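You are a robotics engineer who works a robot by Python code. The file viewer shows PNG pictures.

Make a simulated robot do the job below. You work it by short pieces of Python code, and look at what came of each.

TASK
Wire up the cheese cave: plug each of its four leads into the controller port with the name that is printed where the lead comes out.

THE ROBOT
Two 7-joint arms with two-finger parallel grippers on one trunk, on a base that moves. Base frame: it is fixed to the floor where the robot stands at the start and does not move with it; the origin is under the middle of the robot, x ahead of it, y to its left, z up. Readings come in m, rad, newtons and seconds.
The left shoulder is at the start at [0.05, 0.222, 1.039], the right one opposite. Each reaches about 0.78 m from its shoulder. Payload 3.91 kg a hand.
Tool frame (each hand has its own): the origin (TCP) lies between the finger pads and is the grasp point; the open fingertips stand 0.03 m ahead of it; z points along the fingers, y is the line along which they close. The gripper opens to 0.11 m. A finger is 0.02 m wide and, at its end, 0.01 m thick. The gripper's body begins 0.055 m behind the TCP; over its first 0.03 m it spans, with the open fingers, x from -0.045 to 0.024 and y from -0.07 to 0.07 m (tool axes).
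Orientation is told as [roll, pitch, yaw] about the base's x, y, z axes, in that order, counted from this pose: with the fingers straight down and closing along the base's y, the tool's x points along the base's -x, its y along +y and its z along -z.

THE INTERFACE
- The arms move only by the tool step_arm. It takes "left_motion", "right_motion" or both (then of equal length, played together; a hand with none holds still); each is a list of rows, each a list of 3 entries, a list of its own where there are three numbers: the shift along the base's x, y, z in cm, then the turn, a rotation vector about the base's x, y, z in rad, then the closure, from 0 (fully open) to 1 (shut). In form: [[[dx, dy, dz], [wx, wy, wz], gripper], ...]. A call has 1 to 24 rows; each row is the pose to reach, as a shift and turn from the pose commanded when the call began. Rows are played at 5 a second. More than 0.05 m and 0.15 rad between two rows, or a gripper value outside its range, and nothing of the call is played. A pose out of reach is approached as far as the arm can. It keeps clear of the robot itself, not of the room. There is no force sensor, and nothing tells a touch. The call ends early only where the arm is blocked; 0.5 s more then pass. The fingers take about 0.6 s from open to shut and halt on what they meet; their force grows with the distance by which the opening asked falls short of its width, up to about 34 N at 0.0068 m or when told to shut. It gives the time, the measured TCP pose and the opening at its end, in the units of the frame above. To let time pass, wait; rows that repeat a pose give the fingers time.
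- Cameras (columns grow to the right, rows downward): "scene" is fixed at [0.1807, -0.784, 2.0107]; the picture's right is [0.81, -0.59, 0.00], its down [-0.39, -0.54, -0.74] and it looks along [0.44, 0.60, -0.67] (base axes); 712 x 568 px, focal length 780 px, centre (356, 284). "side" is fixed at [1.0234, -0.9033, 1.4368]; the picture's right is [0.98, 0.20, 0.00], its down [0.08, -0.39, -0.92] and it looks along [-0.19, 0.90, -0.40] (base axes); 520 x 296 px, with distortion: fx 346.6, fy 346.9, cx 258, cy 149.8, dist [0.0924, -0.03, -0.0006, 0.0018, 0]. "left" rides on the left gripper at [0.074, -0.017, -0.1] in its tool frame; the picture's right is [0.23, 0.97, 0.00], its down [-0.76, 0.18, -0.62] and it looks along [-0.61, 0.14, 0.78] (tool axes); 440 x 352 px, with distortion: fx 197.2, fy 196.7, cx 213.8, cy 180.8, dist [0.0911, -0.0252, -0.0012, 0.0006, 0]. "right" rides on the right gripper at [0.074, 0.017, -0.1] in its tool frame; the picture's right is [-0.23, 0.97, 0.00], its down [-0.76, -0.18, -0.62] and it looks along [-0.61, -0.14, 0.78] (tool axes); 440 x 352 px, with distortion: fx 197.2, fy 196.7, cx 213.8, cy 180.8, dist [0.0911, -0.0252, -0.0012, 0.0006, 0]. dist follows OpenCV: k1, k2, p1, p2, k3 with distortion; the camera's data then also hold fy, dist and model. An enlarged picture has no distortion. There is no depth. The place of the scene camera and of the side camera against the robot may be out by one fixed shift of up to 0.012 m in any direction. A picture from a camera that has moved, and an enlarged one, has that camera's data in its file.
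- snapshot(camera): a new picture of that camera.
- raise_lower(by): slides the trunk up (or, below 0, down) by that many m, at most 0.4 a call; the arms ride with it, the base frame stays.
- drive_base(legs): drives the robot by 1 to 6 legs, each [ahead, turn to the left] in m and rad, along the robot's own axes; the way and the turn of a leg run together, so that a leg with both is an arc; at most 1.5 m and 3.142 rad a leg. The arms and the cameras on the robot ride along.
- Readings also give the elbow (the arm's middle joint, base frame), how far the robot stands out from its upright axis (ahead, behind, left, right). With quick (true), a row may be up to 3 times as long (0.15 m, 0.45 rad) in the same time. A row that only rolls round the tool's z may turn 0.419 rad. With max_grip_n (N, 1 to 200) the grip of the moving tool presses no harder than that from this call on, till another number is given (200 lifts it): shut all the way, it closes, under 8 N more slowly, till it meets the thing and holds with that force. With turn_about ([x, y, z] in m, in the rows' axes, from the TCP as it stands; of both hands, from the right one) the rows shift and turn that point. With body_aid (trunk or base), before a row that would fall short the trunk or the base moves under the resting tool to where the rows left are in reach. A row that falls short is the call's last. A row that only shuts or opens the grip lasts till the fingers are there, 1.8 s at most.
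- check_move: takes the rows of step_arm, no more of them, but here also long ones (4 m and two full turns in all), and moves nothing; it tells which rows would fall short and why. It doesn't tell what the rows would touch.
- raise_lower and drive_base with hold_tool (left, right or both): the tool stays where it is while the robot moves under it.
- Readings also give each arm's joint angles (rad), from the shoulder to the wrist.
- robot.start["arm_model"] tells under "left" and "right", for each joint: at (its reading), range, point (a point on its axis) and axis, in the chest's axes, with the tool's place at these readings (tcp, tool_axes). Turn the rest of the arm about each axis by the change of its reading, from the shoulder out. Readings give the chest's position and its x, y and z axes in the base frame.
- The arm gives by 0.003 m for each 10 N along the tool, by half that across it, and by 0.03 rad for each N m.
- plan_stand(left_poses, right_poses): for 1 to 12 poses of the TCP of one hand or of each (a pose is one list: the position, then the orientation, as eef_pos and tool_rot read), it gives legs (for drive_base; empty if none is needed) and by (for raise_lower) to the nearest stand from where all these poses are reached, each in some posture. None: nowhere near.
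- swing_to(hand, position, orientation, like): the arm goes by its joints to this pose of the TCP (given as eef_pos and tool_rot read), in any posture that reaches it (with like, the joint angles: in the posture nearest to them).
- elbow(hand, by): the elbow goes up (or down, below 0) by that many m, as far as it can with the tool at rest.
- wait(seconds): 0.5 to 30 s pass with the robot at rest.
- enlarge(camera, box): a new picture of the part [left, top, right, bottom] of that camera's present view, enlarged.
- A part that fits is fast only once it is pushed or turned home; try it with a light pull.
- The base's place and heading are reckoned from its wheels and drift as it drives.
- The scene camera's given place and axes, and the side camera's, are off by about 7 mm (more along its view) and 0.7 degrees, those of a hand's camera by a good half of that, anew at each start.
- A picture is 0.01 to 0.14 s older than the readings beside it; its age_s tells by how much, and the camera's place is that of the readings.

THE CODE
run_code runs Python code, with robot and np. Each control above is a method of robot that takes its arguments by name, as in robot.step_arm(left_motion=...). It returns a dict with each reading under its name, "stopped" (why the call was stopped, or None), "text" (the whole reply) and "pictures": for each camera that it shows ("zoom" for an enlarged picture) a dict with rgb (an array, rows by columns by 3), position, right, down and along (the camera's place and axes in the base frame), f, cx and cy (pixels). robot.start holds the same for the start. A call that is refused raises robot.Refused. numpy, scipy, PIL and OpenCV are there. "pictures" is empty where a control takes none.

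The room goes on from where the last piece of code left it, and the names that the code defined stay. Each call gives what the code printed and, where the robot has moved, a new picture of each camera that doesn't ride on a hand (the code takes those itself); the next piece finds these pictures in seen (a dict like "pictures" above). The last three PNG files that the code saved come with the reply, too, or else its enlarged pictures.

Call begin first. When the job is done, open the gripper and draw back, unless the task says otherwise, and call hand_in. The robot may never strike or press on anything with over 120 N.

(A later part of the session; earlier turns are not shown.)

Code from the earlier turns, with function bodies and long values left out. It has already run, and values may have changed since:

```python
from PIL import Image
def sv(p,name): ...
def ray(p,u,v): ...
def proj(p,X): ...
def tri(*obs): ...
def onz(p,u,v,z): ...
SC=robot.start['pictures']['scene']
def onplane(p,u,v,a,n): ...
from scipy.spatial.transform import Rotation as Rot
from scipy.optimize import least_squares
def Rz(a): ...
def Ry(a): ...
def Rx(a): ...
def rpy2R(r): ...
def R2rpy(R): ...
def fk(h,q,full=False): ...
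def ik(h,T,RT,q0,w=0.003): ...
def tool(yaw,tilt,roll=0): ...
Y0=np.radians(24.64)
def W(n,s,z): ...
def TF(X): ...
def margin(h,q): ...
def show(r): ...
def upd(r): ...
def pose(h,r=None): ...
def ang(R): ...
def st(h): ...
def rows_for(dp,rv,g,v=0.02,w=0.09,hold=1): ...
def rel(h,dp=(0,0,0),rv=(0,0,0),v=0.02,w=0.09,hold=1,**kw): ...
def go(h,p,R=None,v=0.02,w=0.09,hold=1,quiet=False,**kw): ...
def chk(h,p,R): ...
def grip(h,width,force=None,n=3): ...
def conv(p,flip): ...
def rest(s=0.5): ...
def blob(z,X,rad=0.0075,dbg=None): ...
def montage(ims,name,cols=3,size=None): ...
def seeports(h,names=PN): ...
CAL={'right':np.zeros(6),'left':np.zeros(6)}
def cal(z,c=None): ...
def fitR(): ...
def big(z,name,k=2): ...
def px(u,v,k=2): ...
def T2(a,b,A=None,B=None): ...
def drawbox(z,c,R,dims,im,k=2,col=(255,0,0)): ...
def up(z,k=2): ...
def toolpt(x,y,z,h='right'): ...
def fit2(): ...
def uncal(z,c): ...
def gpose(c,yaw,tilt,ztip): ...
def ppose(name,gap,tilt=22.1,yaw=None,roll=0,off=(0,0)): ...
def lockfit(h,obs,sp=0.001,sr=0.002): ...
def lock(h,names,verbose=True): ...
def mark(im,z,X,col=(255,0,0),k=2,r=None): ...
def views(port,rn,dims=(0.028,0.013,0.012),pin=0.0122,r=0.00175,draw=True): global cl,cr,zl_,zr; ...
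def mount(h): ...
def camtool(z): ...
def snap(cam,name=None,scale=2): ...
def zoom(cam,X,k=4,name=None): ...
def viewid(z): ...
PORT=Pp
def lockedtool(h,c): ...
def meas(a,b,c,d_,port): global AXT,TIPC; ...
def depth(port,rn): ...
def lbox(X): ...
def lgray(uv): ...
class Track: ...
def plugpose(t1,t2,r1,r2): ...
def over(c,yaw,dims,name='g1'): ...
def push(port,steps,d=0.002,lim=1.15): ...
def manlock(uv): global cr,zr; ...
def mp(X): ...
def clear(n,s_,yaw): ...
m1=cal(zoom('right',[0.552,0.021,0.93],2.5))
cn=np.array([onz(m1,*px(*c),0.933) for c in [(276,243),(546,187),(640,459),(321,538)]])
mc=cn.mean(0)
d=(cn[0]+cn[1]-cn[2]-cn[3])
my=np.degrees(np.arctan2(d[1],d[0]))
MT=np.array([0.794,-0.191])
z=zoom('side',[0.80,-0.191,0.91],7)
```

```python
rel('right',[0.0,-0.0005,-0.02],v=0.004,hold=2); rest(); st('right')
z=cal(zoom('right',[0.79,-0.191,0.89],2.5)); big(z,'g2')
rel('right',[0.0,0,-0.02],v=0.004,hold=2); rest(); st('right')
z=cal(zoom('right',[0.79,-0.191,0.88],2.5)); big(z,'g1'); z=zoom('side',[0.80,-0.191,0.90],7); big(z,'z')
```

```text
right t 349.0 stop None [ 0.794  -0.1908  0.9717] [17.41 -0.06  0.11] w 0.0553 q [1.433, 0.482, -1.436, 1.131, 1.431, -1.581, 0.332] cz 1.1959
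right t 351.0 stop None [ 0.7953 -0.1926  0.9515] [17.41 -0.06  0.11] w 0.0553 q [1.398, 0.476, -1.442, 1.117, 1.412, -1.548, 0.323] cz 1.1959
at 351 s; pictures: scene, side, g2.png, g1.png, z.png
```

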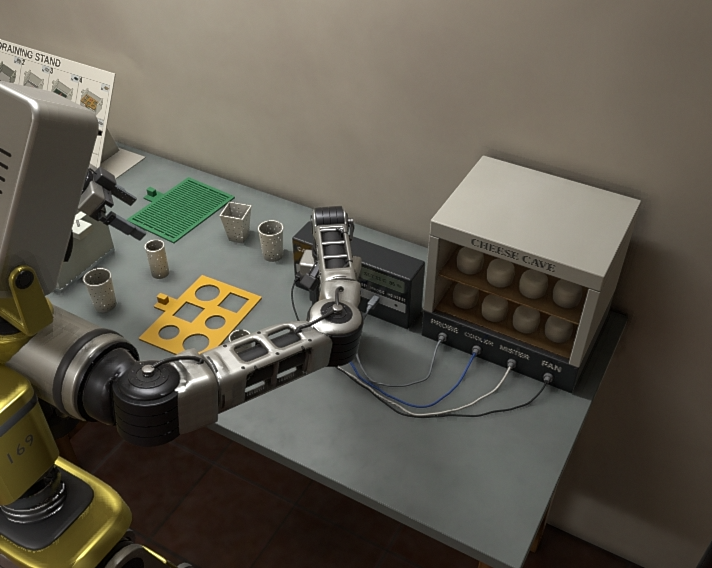

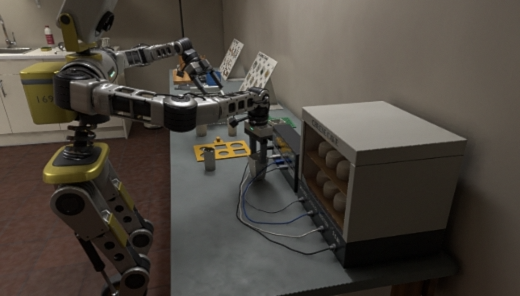

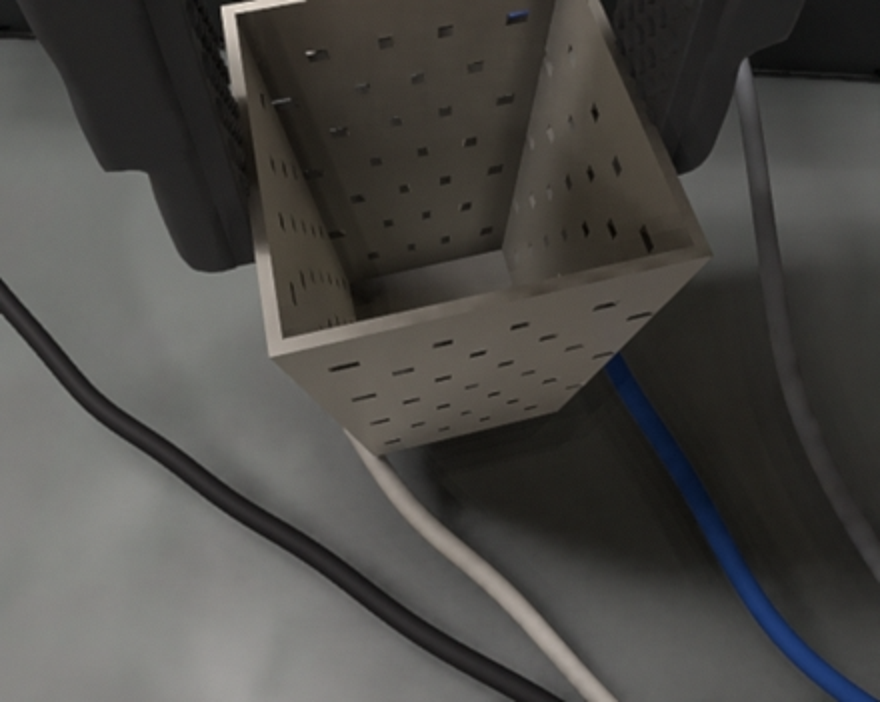

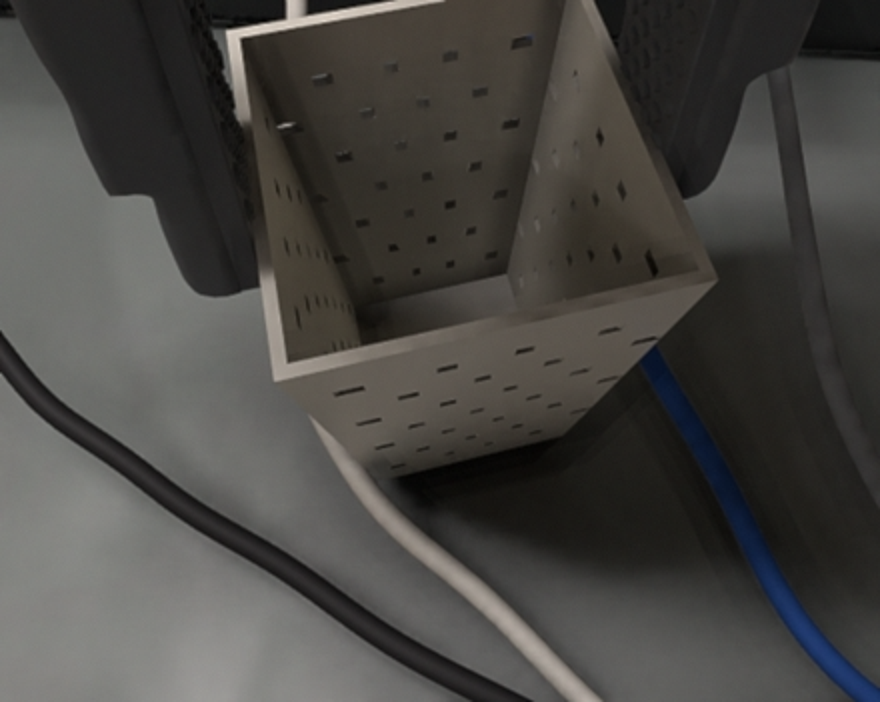

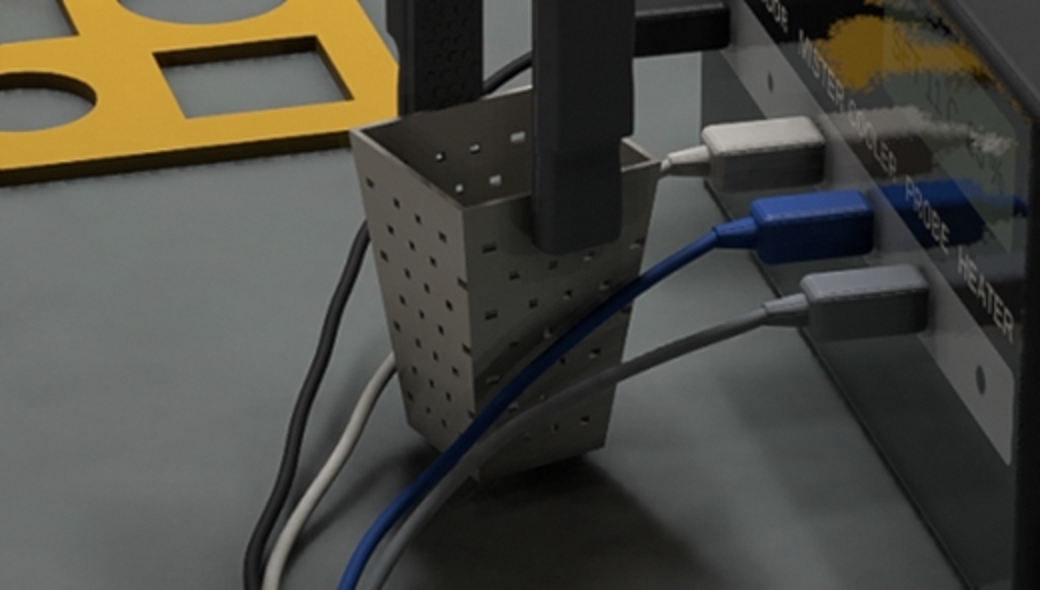

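```python
rel('right',[0.0,0,-0.0052],v=0.0013,hold=2); rest(); st('right')
grip('right',0.063,n=4); rest(2)
z=cal(zoom('right',[0.79,-0.191,0.89],2.2)); big(z,'g1'); z=zoom('side',[0.80,-0.191,0.90],7); big(z,'z')
```

```text
right t 352.8 stop None [ 0.7939 -0.1916  0.9488] [17.41 -0.06  0.11] w 0.0553 q [1.393, 0.475, -1.443, 1.114, 1.408, -1.541, 0.323] cz 1.1959
right width 0.0629 None
at 356 s; pictures: scene, side, g1.png, z.png
```

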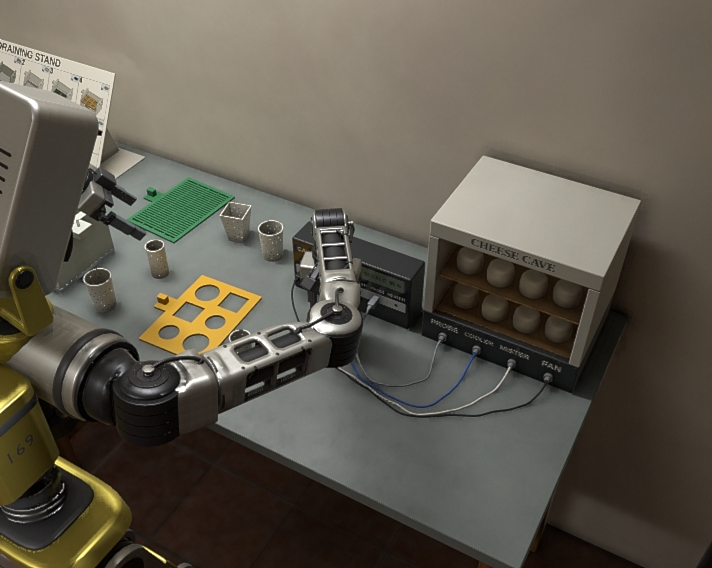

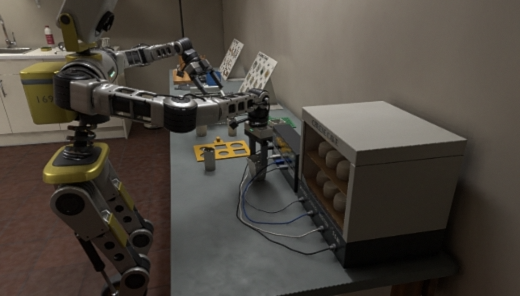

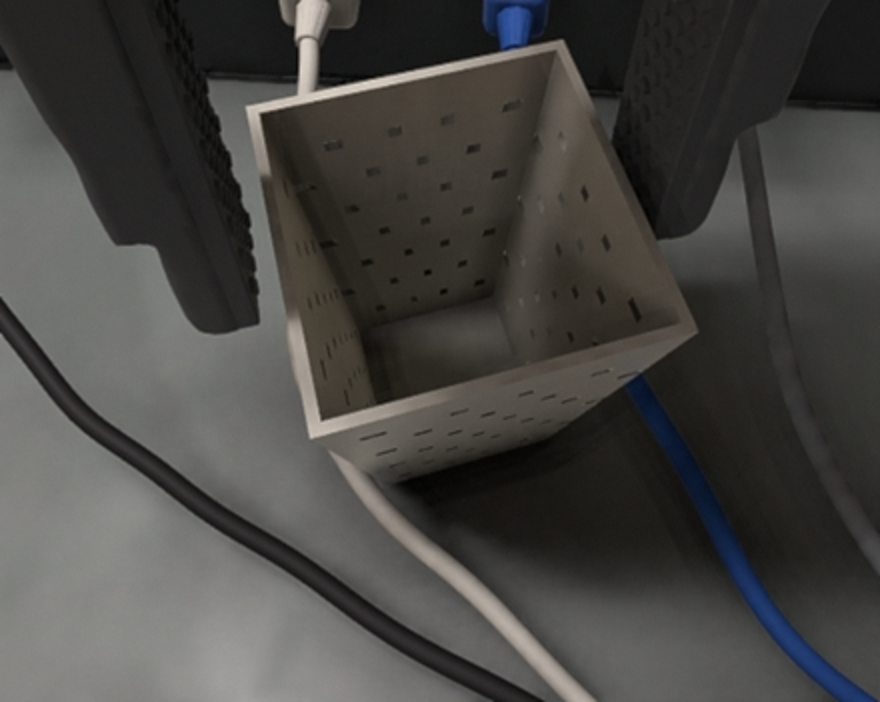

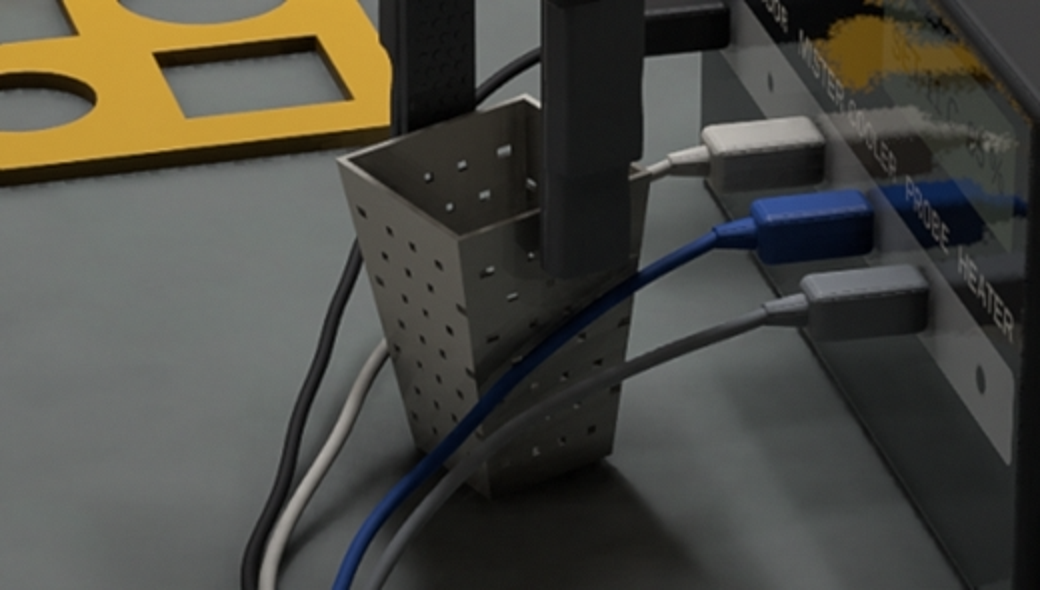

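```python
mz=cal(zoom('right',[0.79,-0.191,0.89],2.2))
def mouldfit(obs,x0=(0.794,-0.191,0.933,0,0,0.3)):
    V={'BL':[.0275,.0275,0],'BR':[.0275,-.0275,0],'FR':[-.0275,-.0275,0],'FL':[-.0275,.0275,0],'fl':[-.0174,.0174,-.079],'fr':[-.0174,-.0174,-.079],'br':[.0174,-.0174,-.079]}
    def f(x):
        R=Rot.from_euler('xyz',x[3:]).as_matrix(); return np.concatenate([proj(z,x[:3]+R@V[k])-px(*uv) for z,k,uv in obs])
    s=least_squares(f,x0,x_scale=0.01); R=Rot.from_euler('xyz',s.x[3:]).as_matrix()
    print('rim',s.x[:3],'rpy',np.degrees(s.x[3:]).round(1),'base',s.x[:3]+R@[0,0,-.079],'res',np.abs(s.fun).max().round(2)); return s.x
mouldfit([(m1,k,uv) for k,uv in zip(['BL','BR','FR','FL','fl','fr'],[(276,243),(546,187),(640,459),(321,538),(388,568),(533,533)])],(0.55,0.02,0.933,0,0,0))
mouldfit([(mz,k,uv) for k,uv in zip(['BL','BR','FR','FL','fl','fr'],[(248,107),(562,40),(697,331),(311,437),(392,483),(549,440)])])
big(mz,'g1')
```

```text
rim [0.5507 0.0218 0.9332] rpy [0.1 0.5 3.5] base [0.55   0.0219 0.8542] res 0.5
rim [ 0.792  -0.1919  0.9323] rpy [-0.6 -3.5 19.5] base [ 0.7969 -0.1911  0.8534] res 0.54
at 356 s; pictures: g1.png
```

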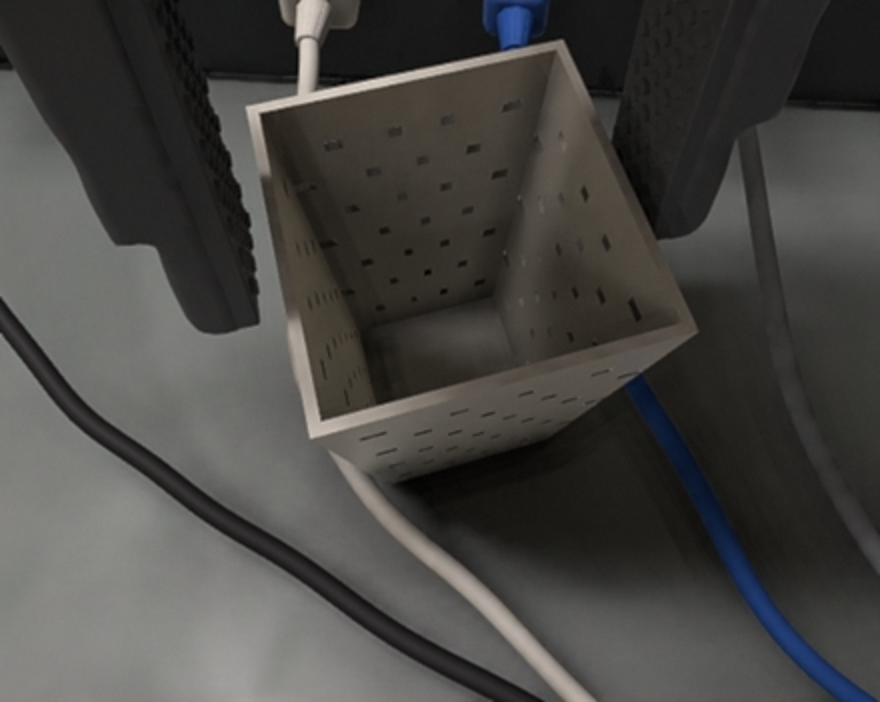

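```python
rel('right',[-0.001,0,0],[0,0,np.radians(1.5)],hold=2)
grip('right',0.0,force=12,n=5); rest(); st('right')
ya=Rz(np.radians(19))@np.array([0,1.,0]); piv=Rz(Y0)@(np.array([0.7969,-0.1911,0.854])-pose('right')[0])
rel('right',[-0.005,-0.003,0.0005],ya*np.radians(3.5),v=0.002,w=0.015,hold=2,turn_about=list(map(float,piv))); rest(); st('right')
rel('right',[-0.005,-0.003,0],[0,0,np.radians(1.5)],v=0.002,hold=2); rest(); st('right')
rel('right',[-0.001,0.004,0],v=0.002,hold=2); rest(); st('right')
mz=cal(zoom('right',[0.785,-0.191,0.89],2.2)); big(mz,'g1'); z=zoom('side',[0.80,-0.191,0.90],7); big(z,'z')
```

```text
right width 0.0552 None
right t 359.0 stop None [ 0.793  -0.1908  0.9488] [18.73  0.11  0.  ] w 0.0552 q [1.389, 0.48, -1.443, 1.127, 1.408, -1.541, 0.305] cz 1.1959
right t 361.0 stop None [ 0.7941 -0.1915  0.9481] [18.79 -3.44  0.  ] w 0.0552 q [1.4, 0.435, -1.449, 1.042, 1.426, -1.593, 0.267] cz 1.1959
right t 362.6 stop None [ 0.79   -0.1938  0.9479] [20.06 -3.78 -0.17] w 0.0552 q [1.398, 0.449, -1.449, 1.065, 1.426, -1.6, 0.253] cz 1.1959
right t 364.2 stop None [ 0.7887 -0.1907  0.9477] [20.07 -3.78 -0.23] w 0.0552 q [1.396, 0.445, -1.449, 1.068, 1.426, -1.602, 0.262] cz 1.1959
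at 364 s; pictures: scene, side, g1.png, z.png
```

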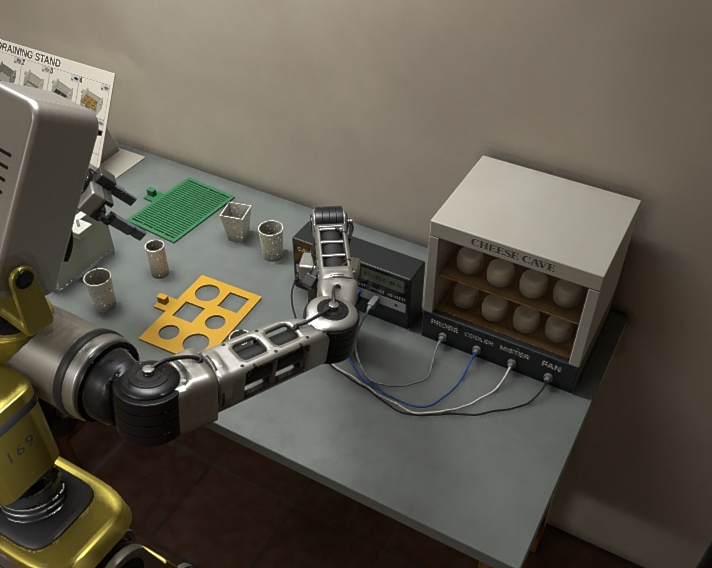

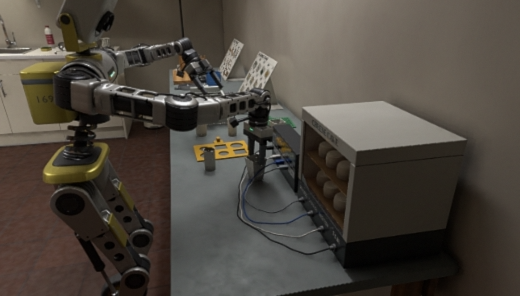

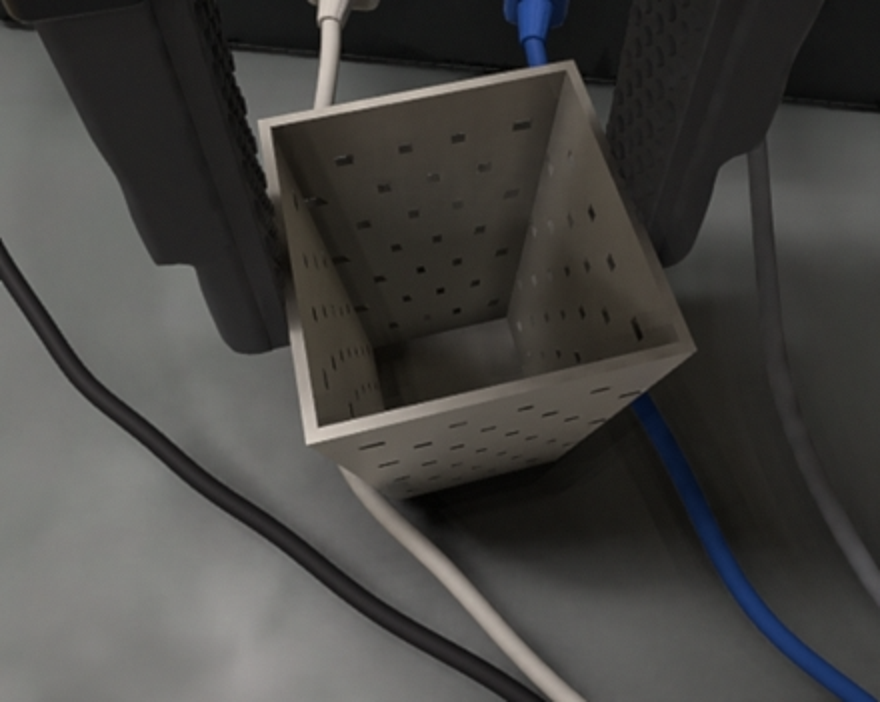

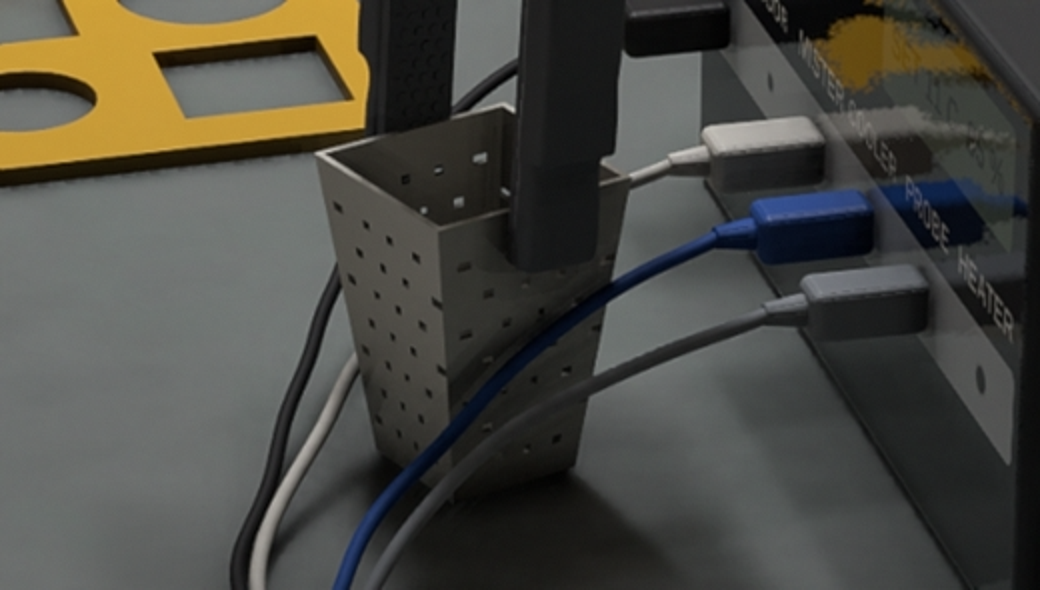

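```python
mouldfit([(mz,k,uv) for k,uv in zip(['BL','BR','FR','FL','fl','fr'],[(258,121),(573,60),(696,349),(307,443),(402,499),(553,460)])])
rel('right',[0,0,-0.0015],v=0.001,hold=2); rest(); st('right')
grip('right',0.064,n=4); rest(3)
mz=cal(zoom('right',[0.785,-0.191,0.89],2.2)); big(mz,'g1'); z=zoom('side',[0.80,-0.191,0.90],7); big(z,'z')
```

```text
rim [ 0.7864 -0.192   0.9338] rpy [-1.3  0.6 20.2] base [ 0.7863 -0.194   0.8548] res 1.35
right t 365.6 stop None [ 0.7875 -0.1918  0.9461] [19.95 -3.78 -0.17] w 0.0552 q [1.395, 0.449, -1.449, 1.077, 1.424, -1.6, 0.267] cz 1.1959
right width 0.0641 None
at 370 s; pictures: scene, side, g1.png, z.png
```

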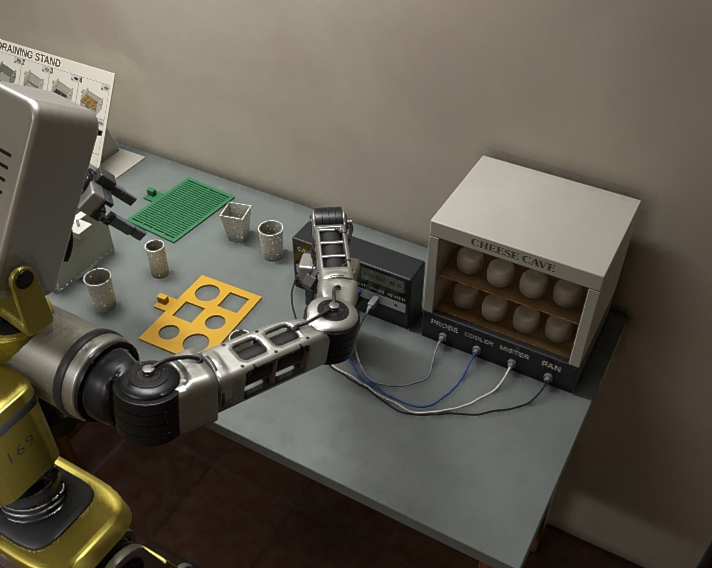

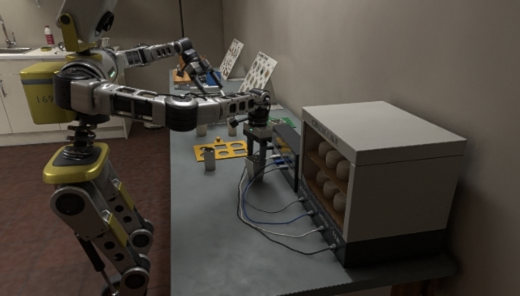

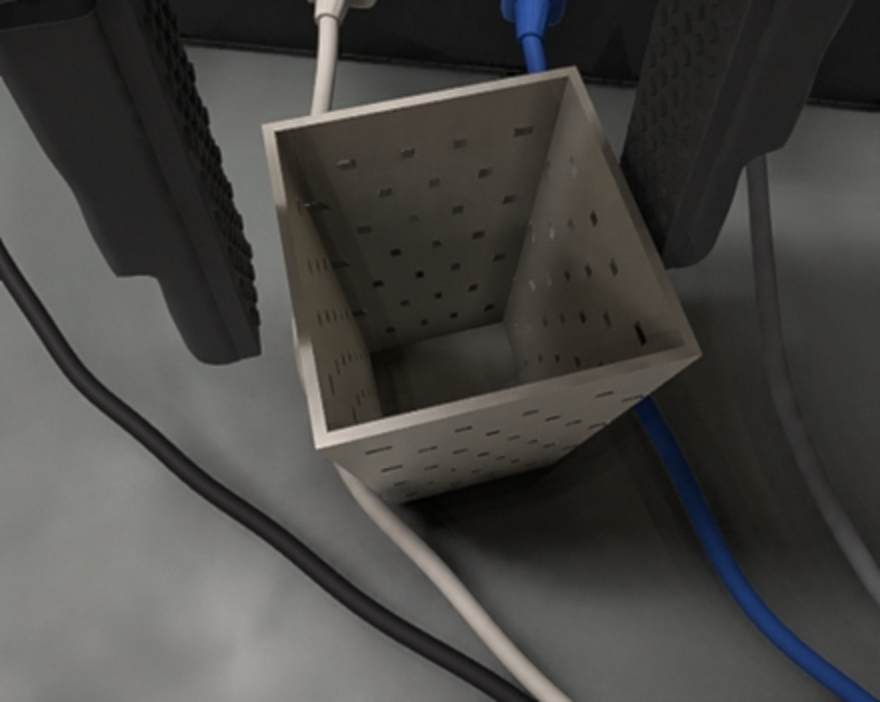

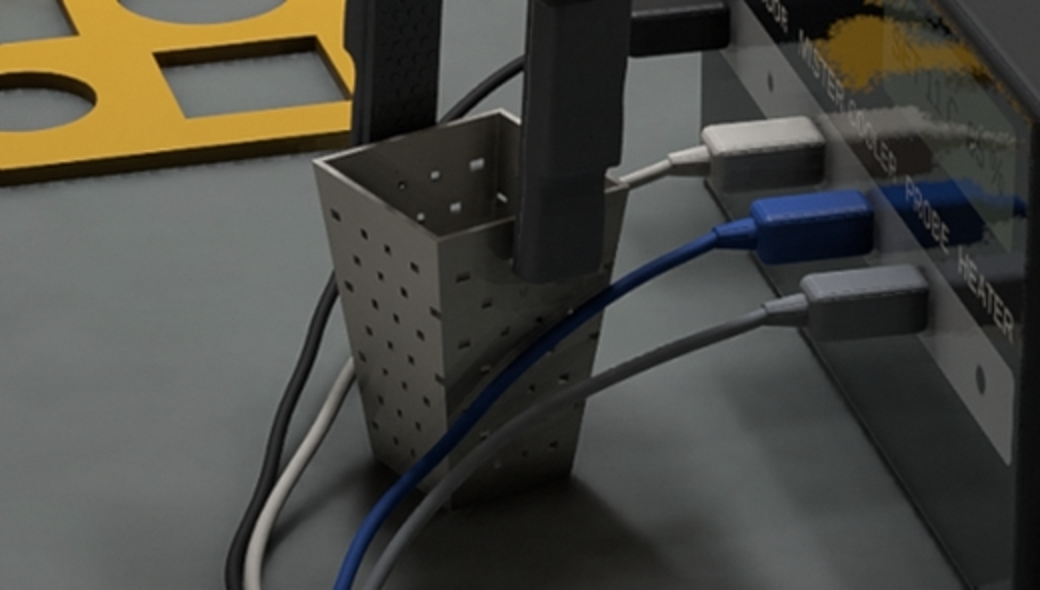

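```python
mouldfit([(mz,k,uv) for k,uv in zip(['BL','BR','FR','FL','fl','fr'],[(262,125),(575,66),(702,354),(317,449),(396,505),(551,465)])])
grip('right',0.075); rel('right',[0,0,0.03],v=0.008); grip('right',0.11)
go('right',[0.80,-0.16,1.06],tool(0,0)); rest()
go('right',[0.83,-0.16,1.05],tool(0,3)); rest()
f1=cal(zoom('right',PORT['MISTER']+[-0.03,0,0],1.7)); im=np.clip(up(f1,3)*1.4,0,255).astype(np.uint8); Image.fromarray(im).save('g1.png')
z=zoom('side',PORT['MISTER']+[-0.04,0,0],6); big(z,'z')
```

```text
rim [ 0.7859 -0.1929  0.9327] rpy [-0.1  0.4 20.8] base [ 0.7855 -0.1932  0.8537] res 0.4
right width 0.0752 None
right width 0.11 None
right t 374.5 stop None [ 0.8012 -0.1621  1.0599] [ 0.4  -0.11  0.  ] w 0.11 q [1.557, 0.38, -1.353, 1.049, 1.454, -1.749, 0.644] cz 1.2005
right t 375.8 stop None [ 0.8296 -0.1576  1.049 ] [0.01 3.04 0.23] w 0.11 q [1.552, 0.309, -1.358, 0.899, 1.401, -1.676, 0.569] cz 1.2005
at 376 s; pictures: scene, side, g1.png, z.png
```

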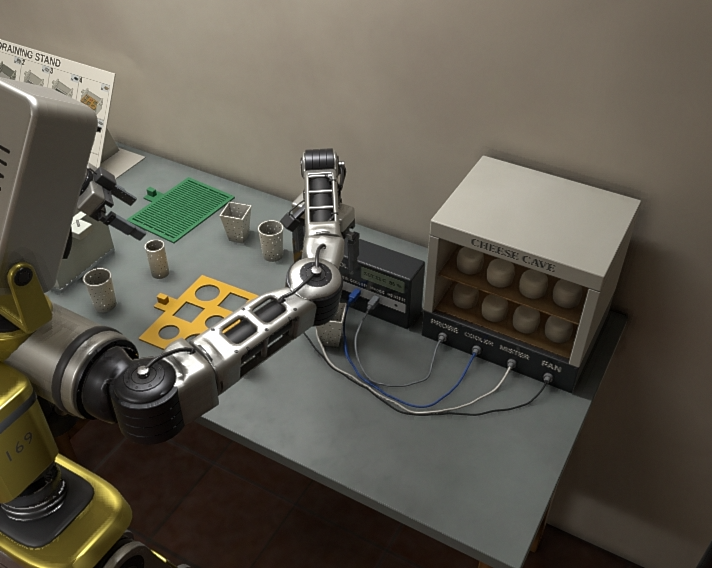

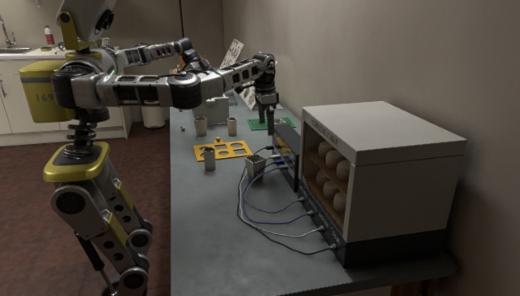

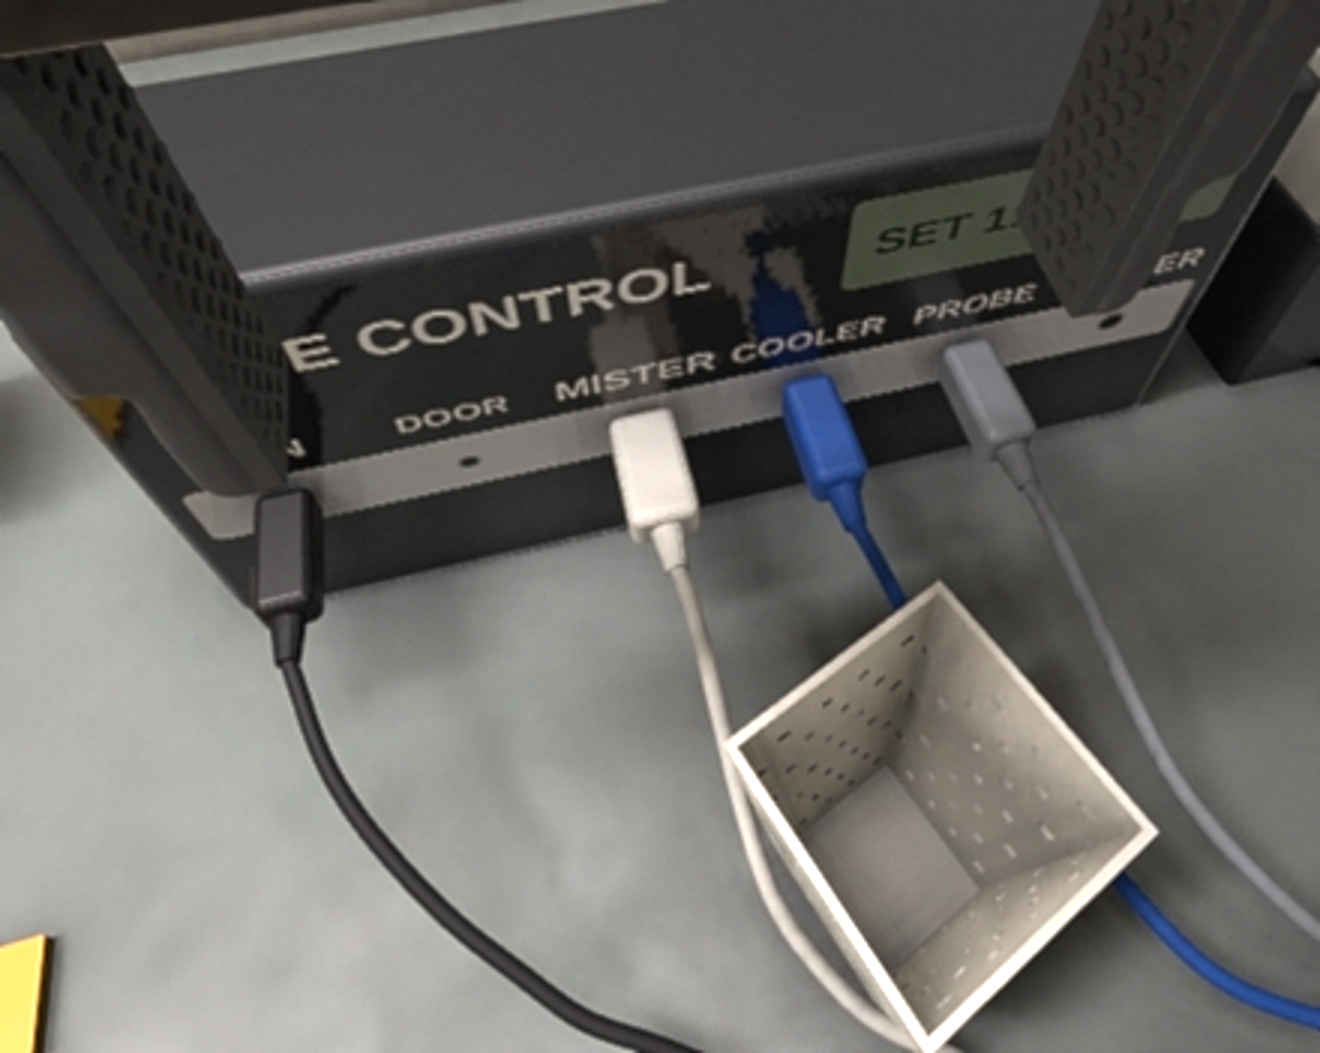

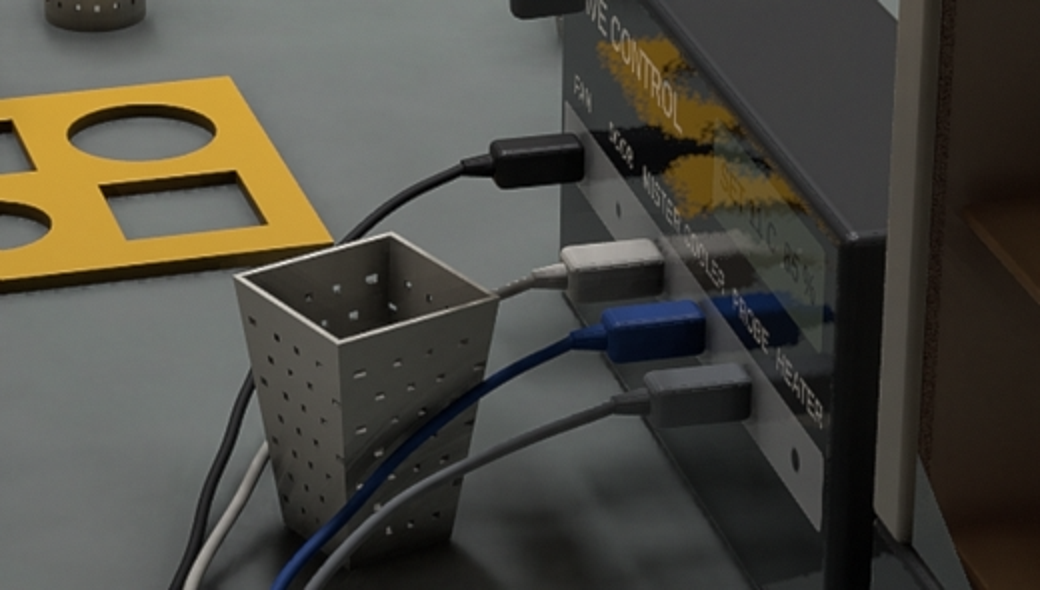

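```python
c=lock('right',['DOOR','HEATER']); f1l=cal(uncal(f1,CAL['right']),c)
for n,uv in dict(FAN=(287,660),MISTER=(677,571),COOLER=(855,531),PROBE=(1027,488)).items(): print(n,((onz(f1l,*px(*uv,3),0.9122)-PORT[n])*1000).round(1))
go('right',[0.70,-0.18,1.13],tool(0,15))
go('right',[0.55,-0.40,1.15],tool(0,15))
go('left',[0.60,0.25,1.17],tool(-10,22))
rest(8)
for n,b in dict(e1=[225,215,450,395],e2=[330,290,590,440]).items():
    sv(robot.enlarge(camera='scene',box=b)['pictures']['zoom'],n+'.png')
now=robot.snapshot(camera='scene')['pictures']['scene']['rgb']
Image.fromarray(np.hstack([SC['rgb'],now])).save('cmp.png')
```

```text
lock right ['DOOR', 'HEATER'] [ 0.2   0.34 -1.23  0.6  -0.32 -0.9 ] res mm 0.02
FAN [-38.6  -0.1   0. ]
MISTER [-39.7  -0.4   0. ]
COOLER [-40.3   0.4   0. ]
PROBE [-40.    0.1   0. ]
right t 378.5 stop None [ 0.7007 -0.1816  1.1317] [-0.19 14.9  -0.06] w 0.11 q [1.628, 0.745, -1.25, 1.817, 1.47, -1.782, 1.033] cz 1.1966
right t 381.6 stop None [ 0.5512 -0.4005  1.1489] [-0.05 15.07  0.06] w 0.11 q [1.559, 1.66, -1.047, 2.155, 1.733, -1.763, 0.513] cz 1.1993
left t 383.5 stop None [0.6004 0.25   1.1691] [-9.48 22.17  0.21] w 0.1101 q [1.641, 1.192, -1.045, 2.251, 1.658, -1.773, 0.892] cz 1.1993
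at 392 s; pictures: scene, side, e1.png, e2.png, cmp.png
```

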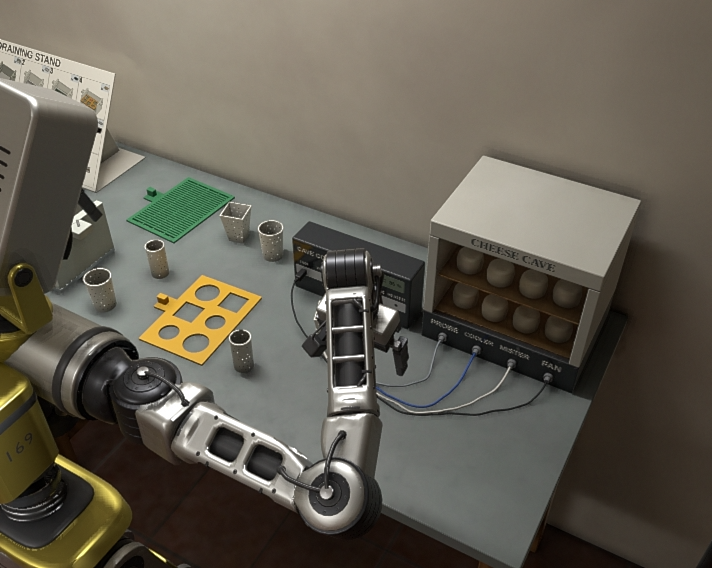

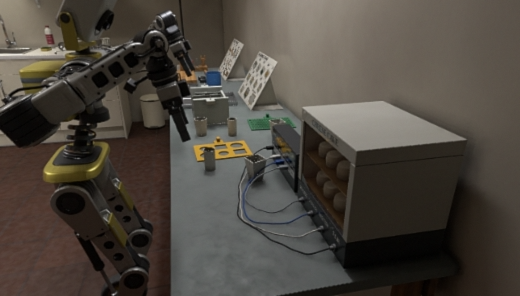

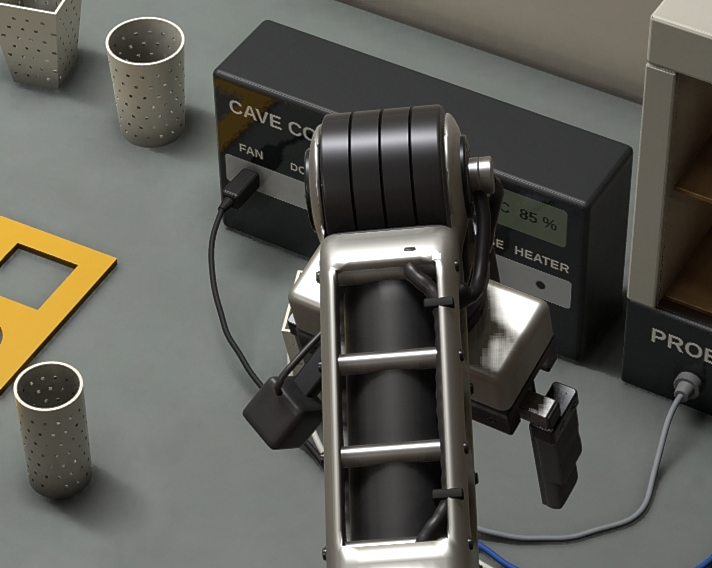

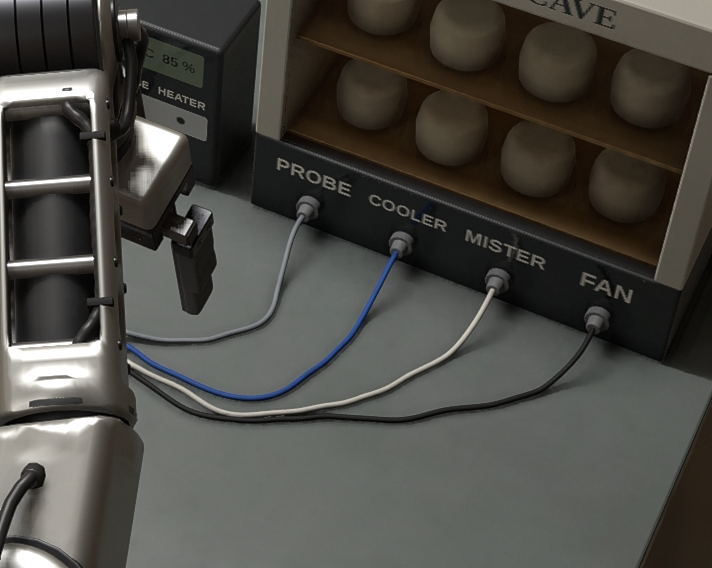

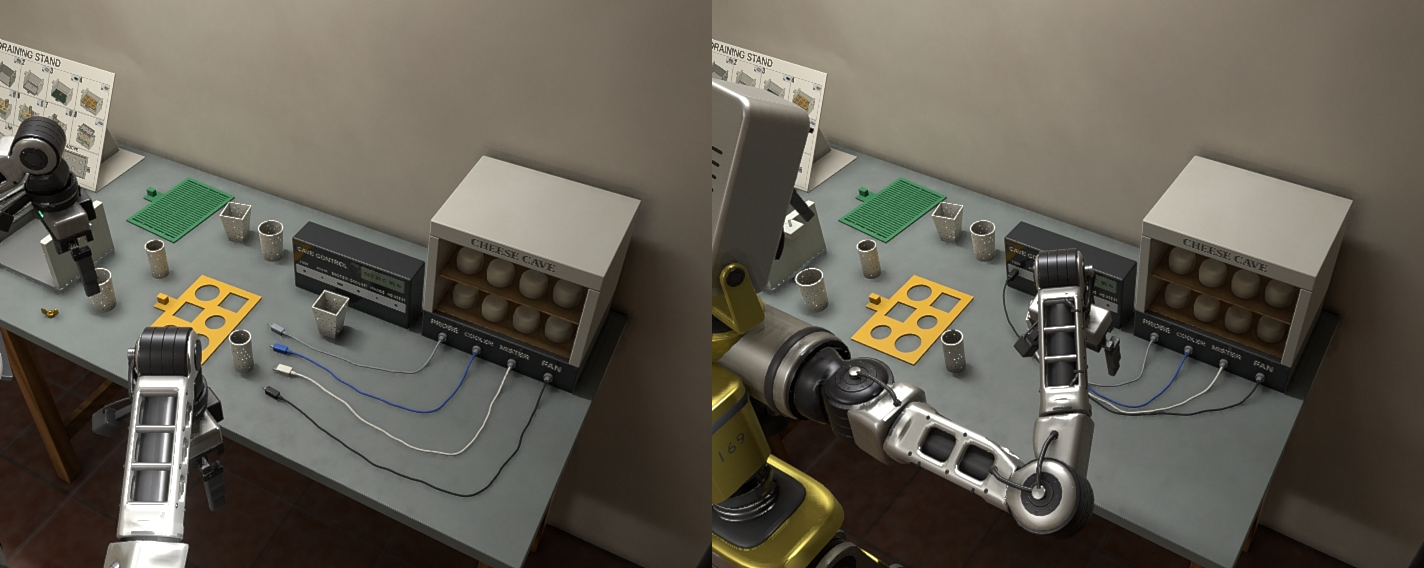

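```python
r=upd(robot.drive_base(legs=[[-0.22,0]])); print(r['stopped']); rest(3)
sv(robot.enlarge(camera='scene',box=[260,215,440,375])['pictures']['zoom'],'e1.png')
z=zoom('side',PORT['MISTER']+[-0.04,0,0],6); big(z,'z'); st('right'); st('left')
```

```text
None
right t 396.5 stop None [ 0.3358 -0.4012  1.1486] [-0.35 15.01  0.  ] w 0.11 q [1.559, 1.656, -1.047, 2.155, 1.731, -1.765, 0.517] cz 1.2
left t 396.5 stop None [0.3862 0.2472 1.1695] [-9.89 21.89  0.21] w 0.1101 q [1.641, 1.19, -1.047, 2.248, 1.66, -1.777, 0.89] cz 1.2
at 396 s; pictures: scene, side, e1.png, z.png
```

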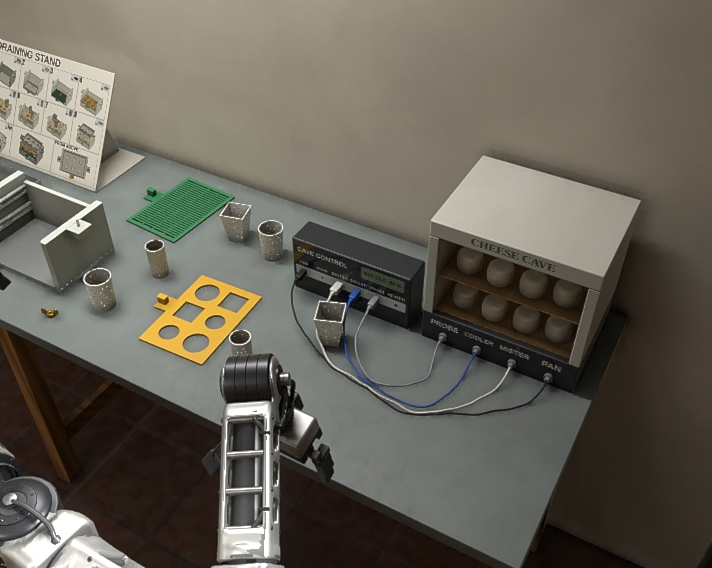

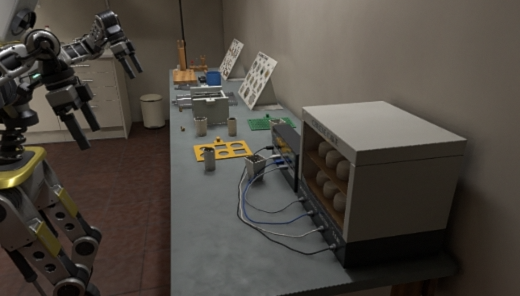

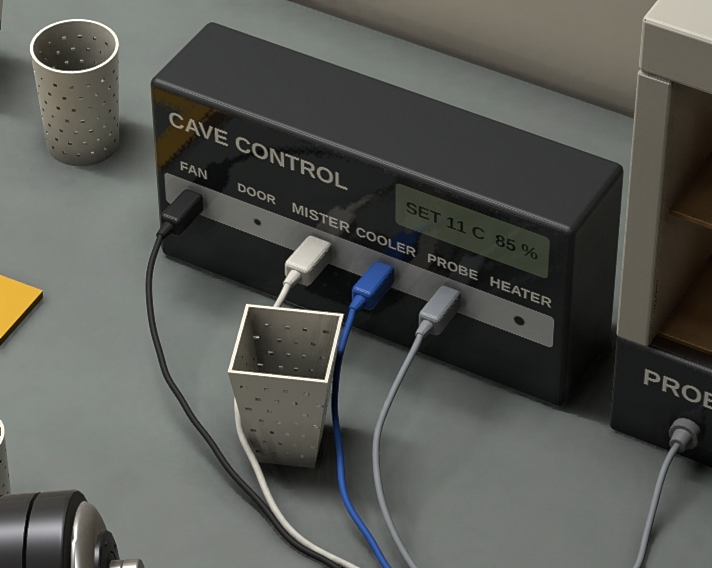

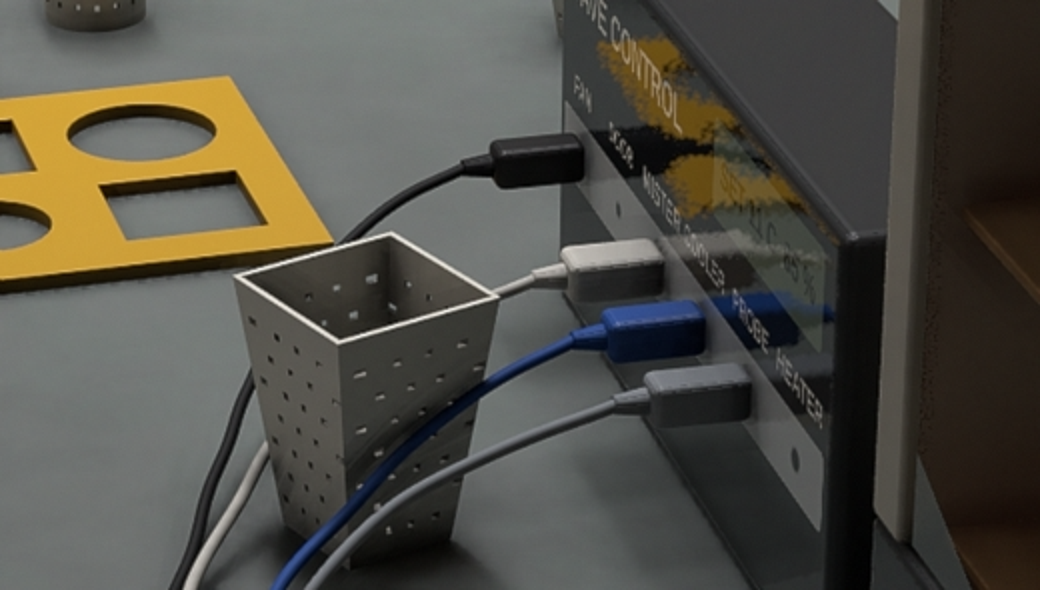

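Request:
hand_in()

```text
Handed in.
```

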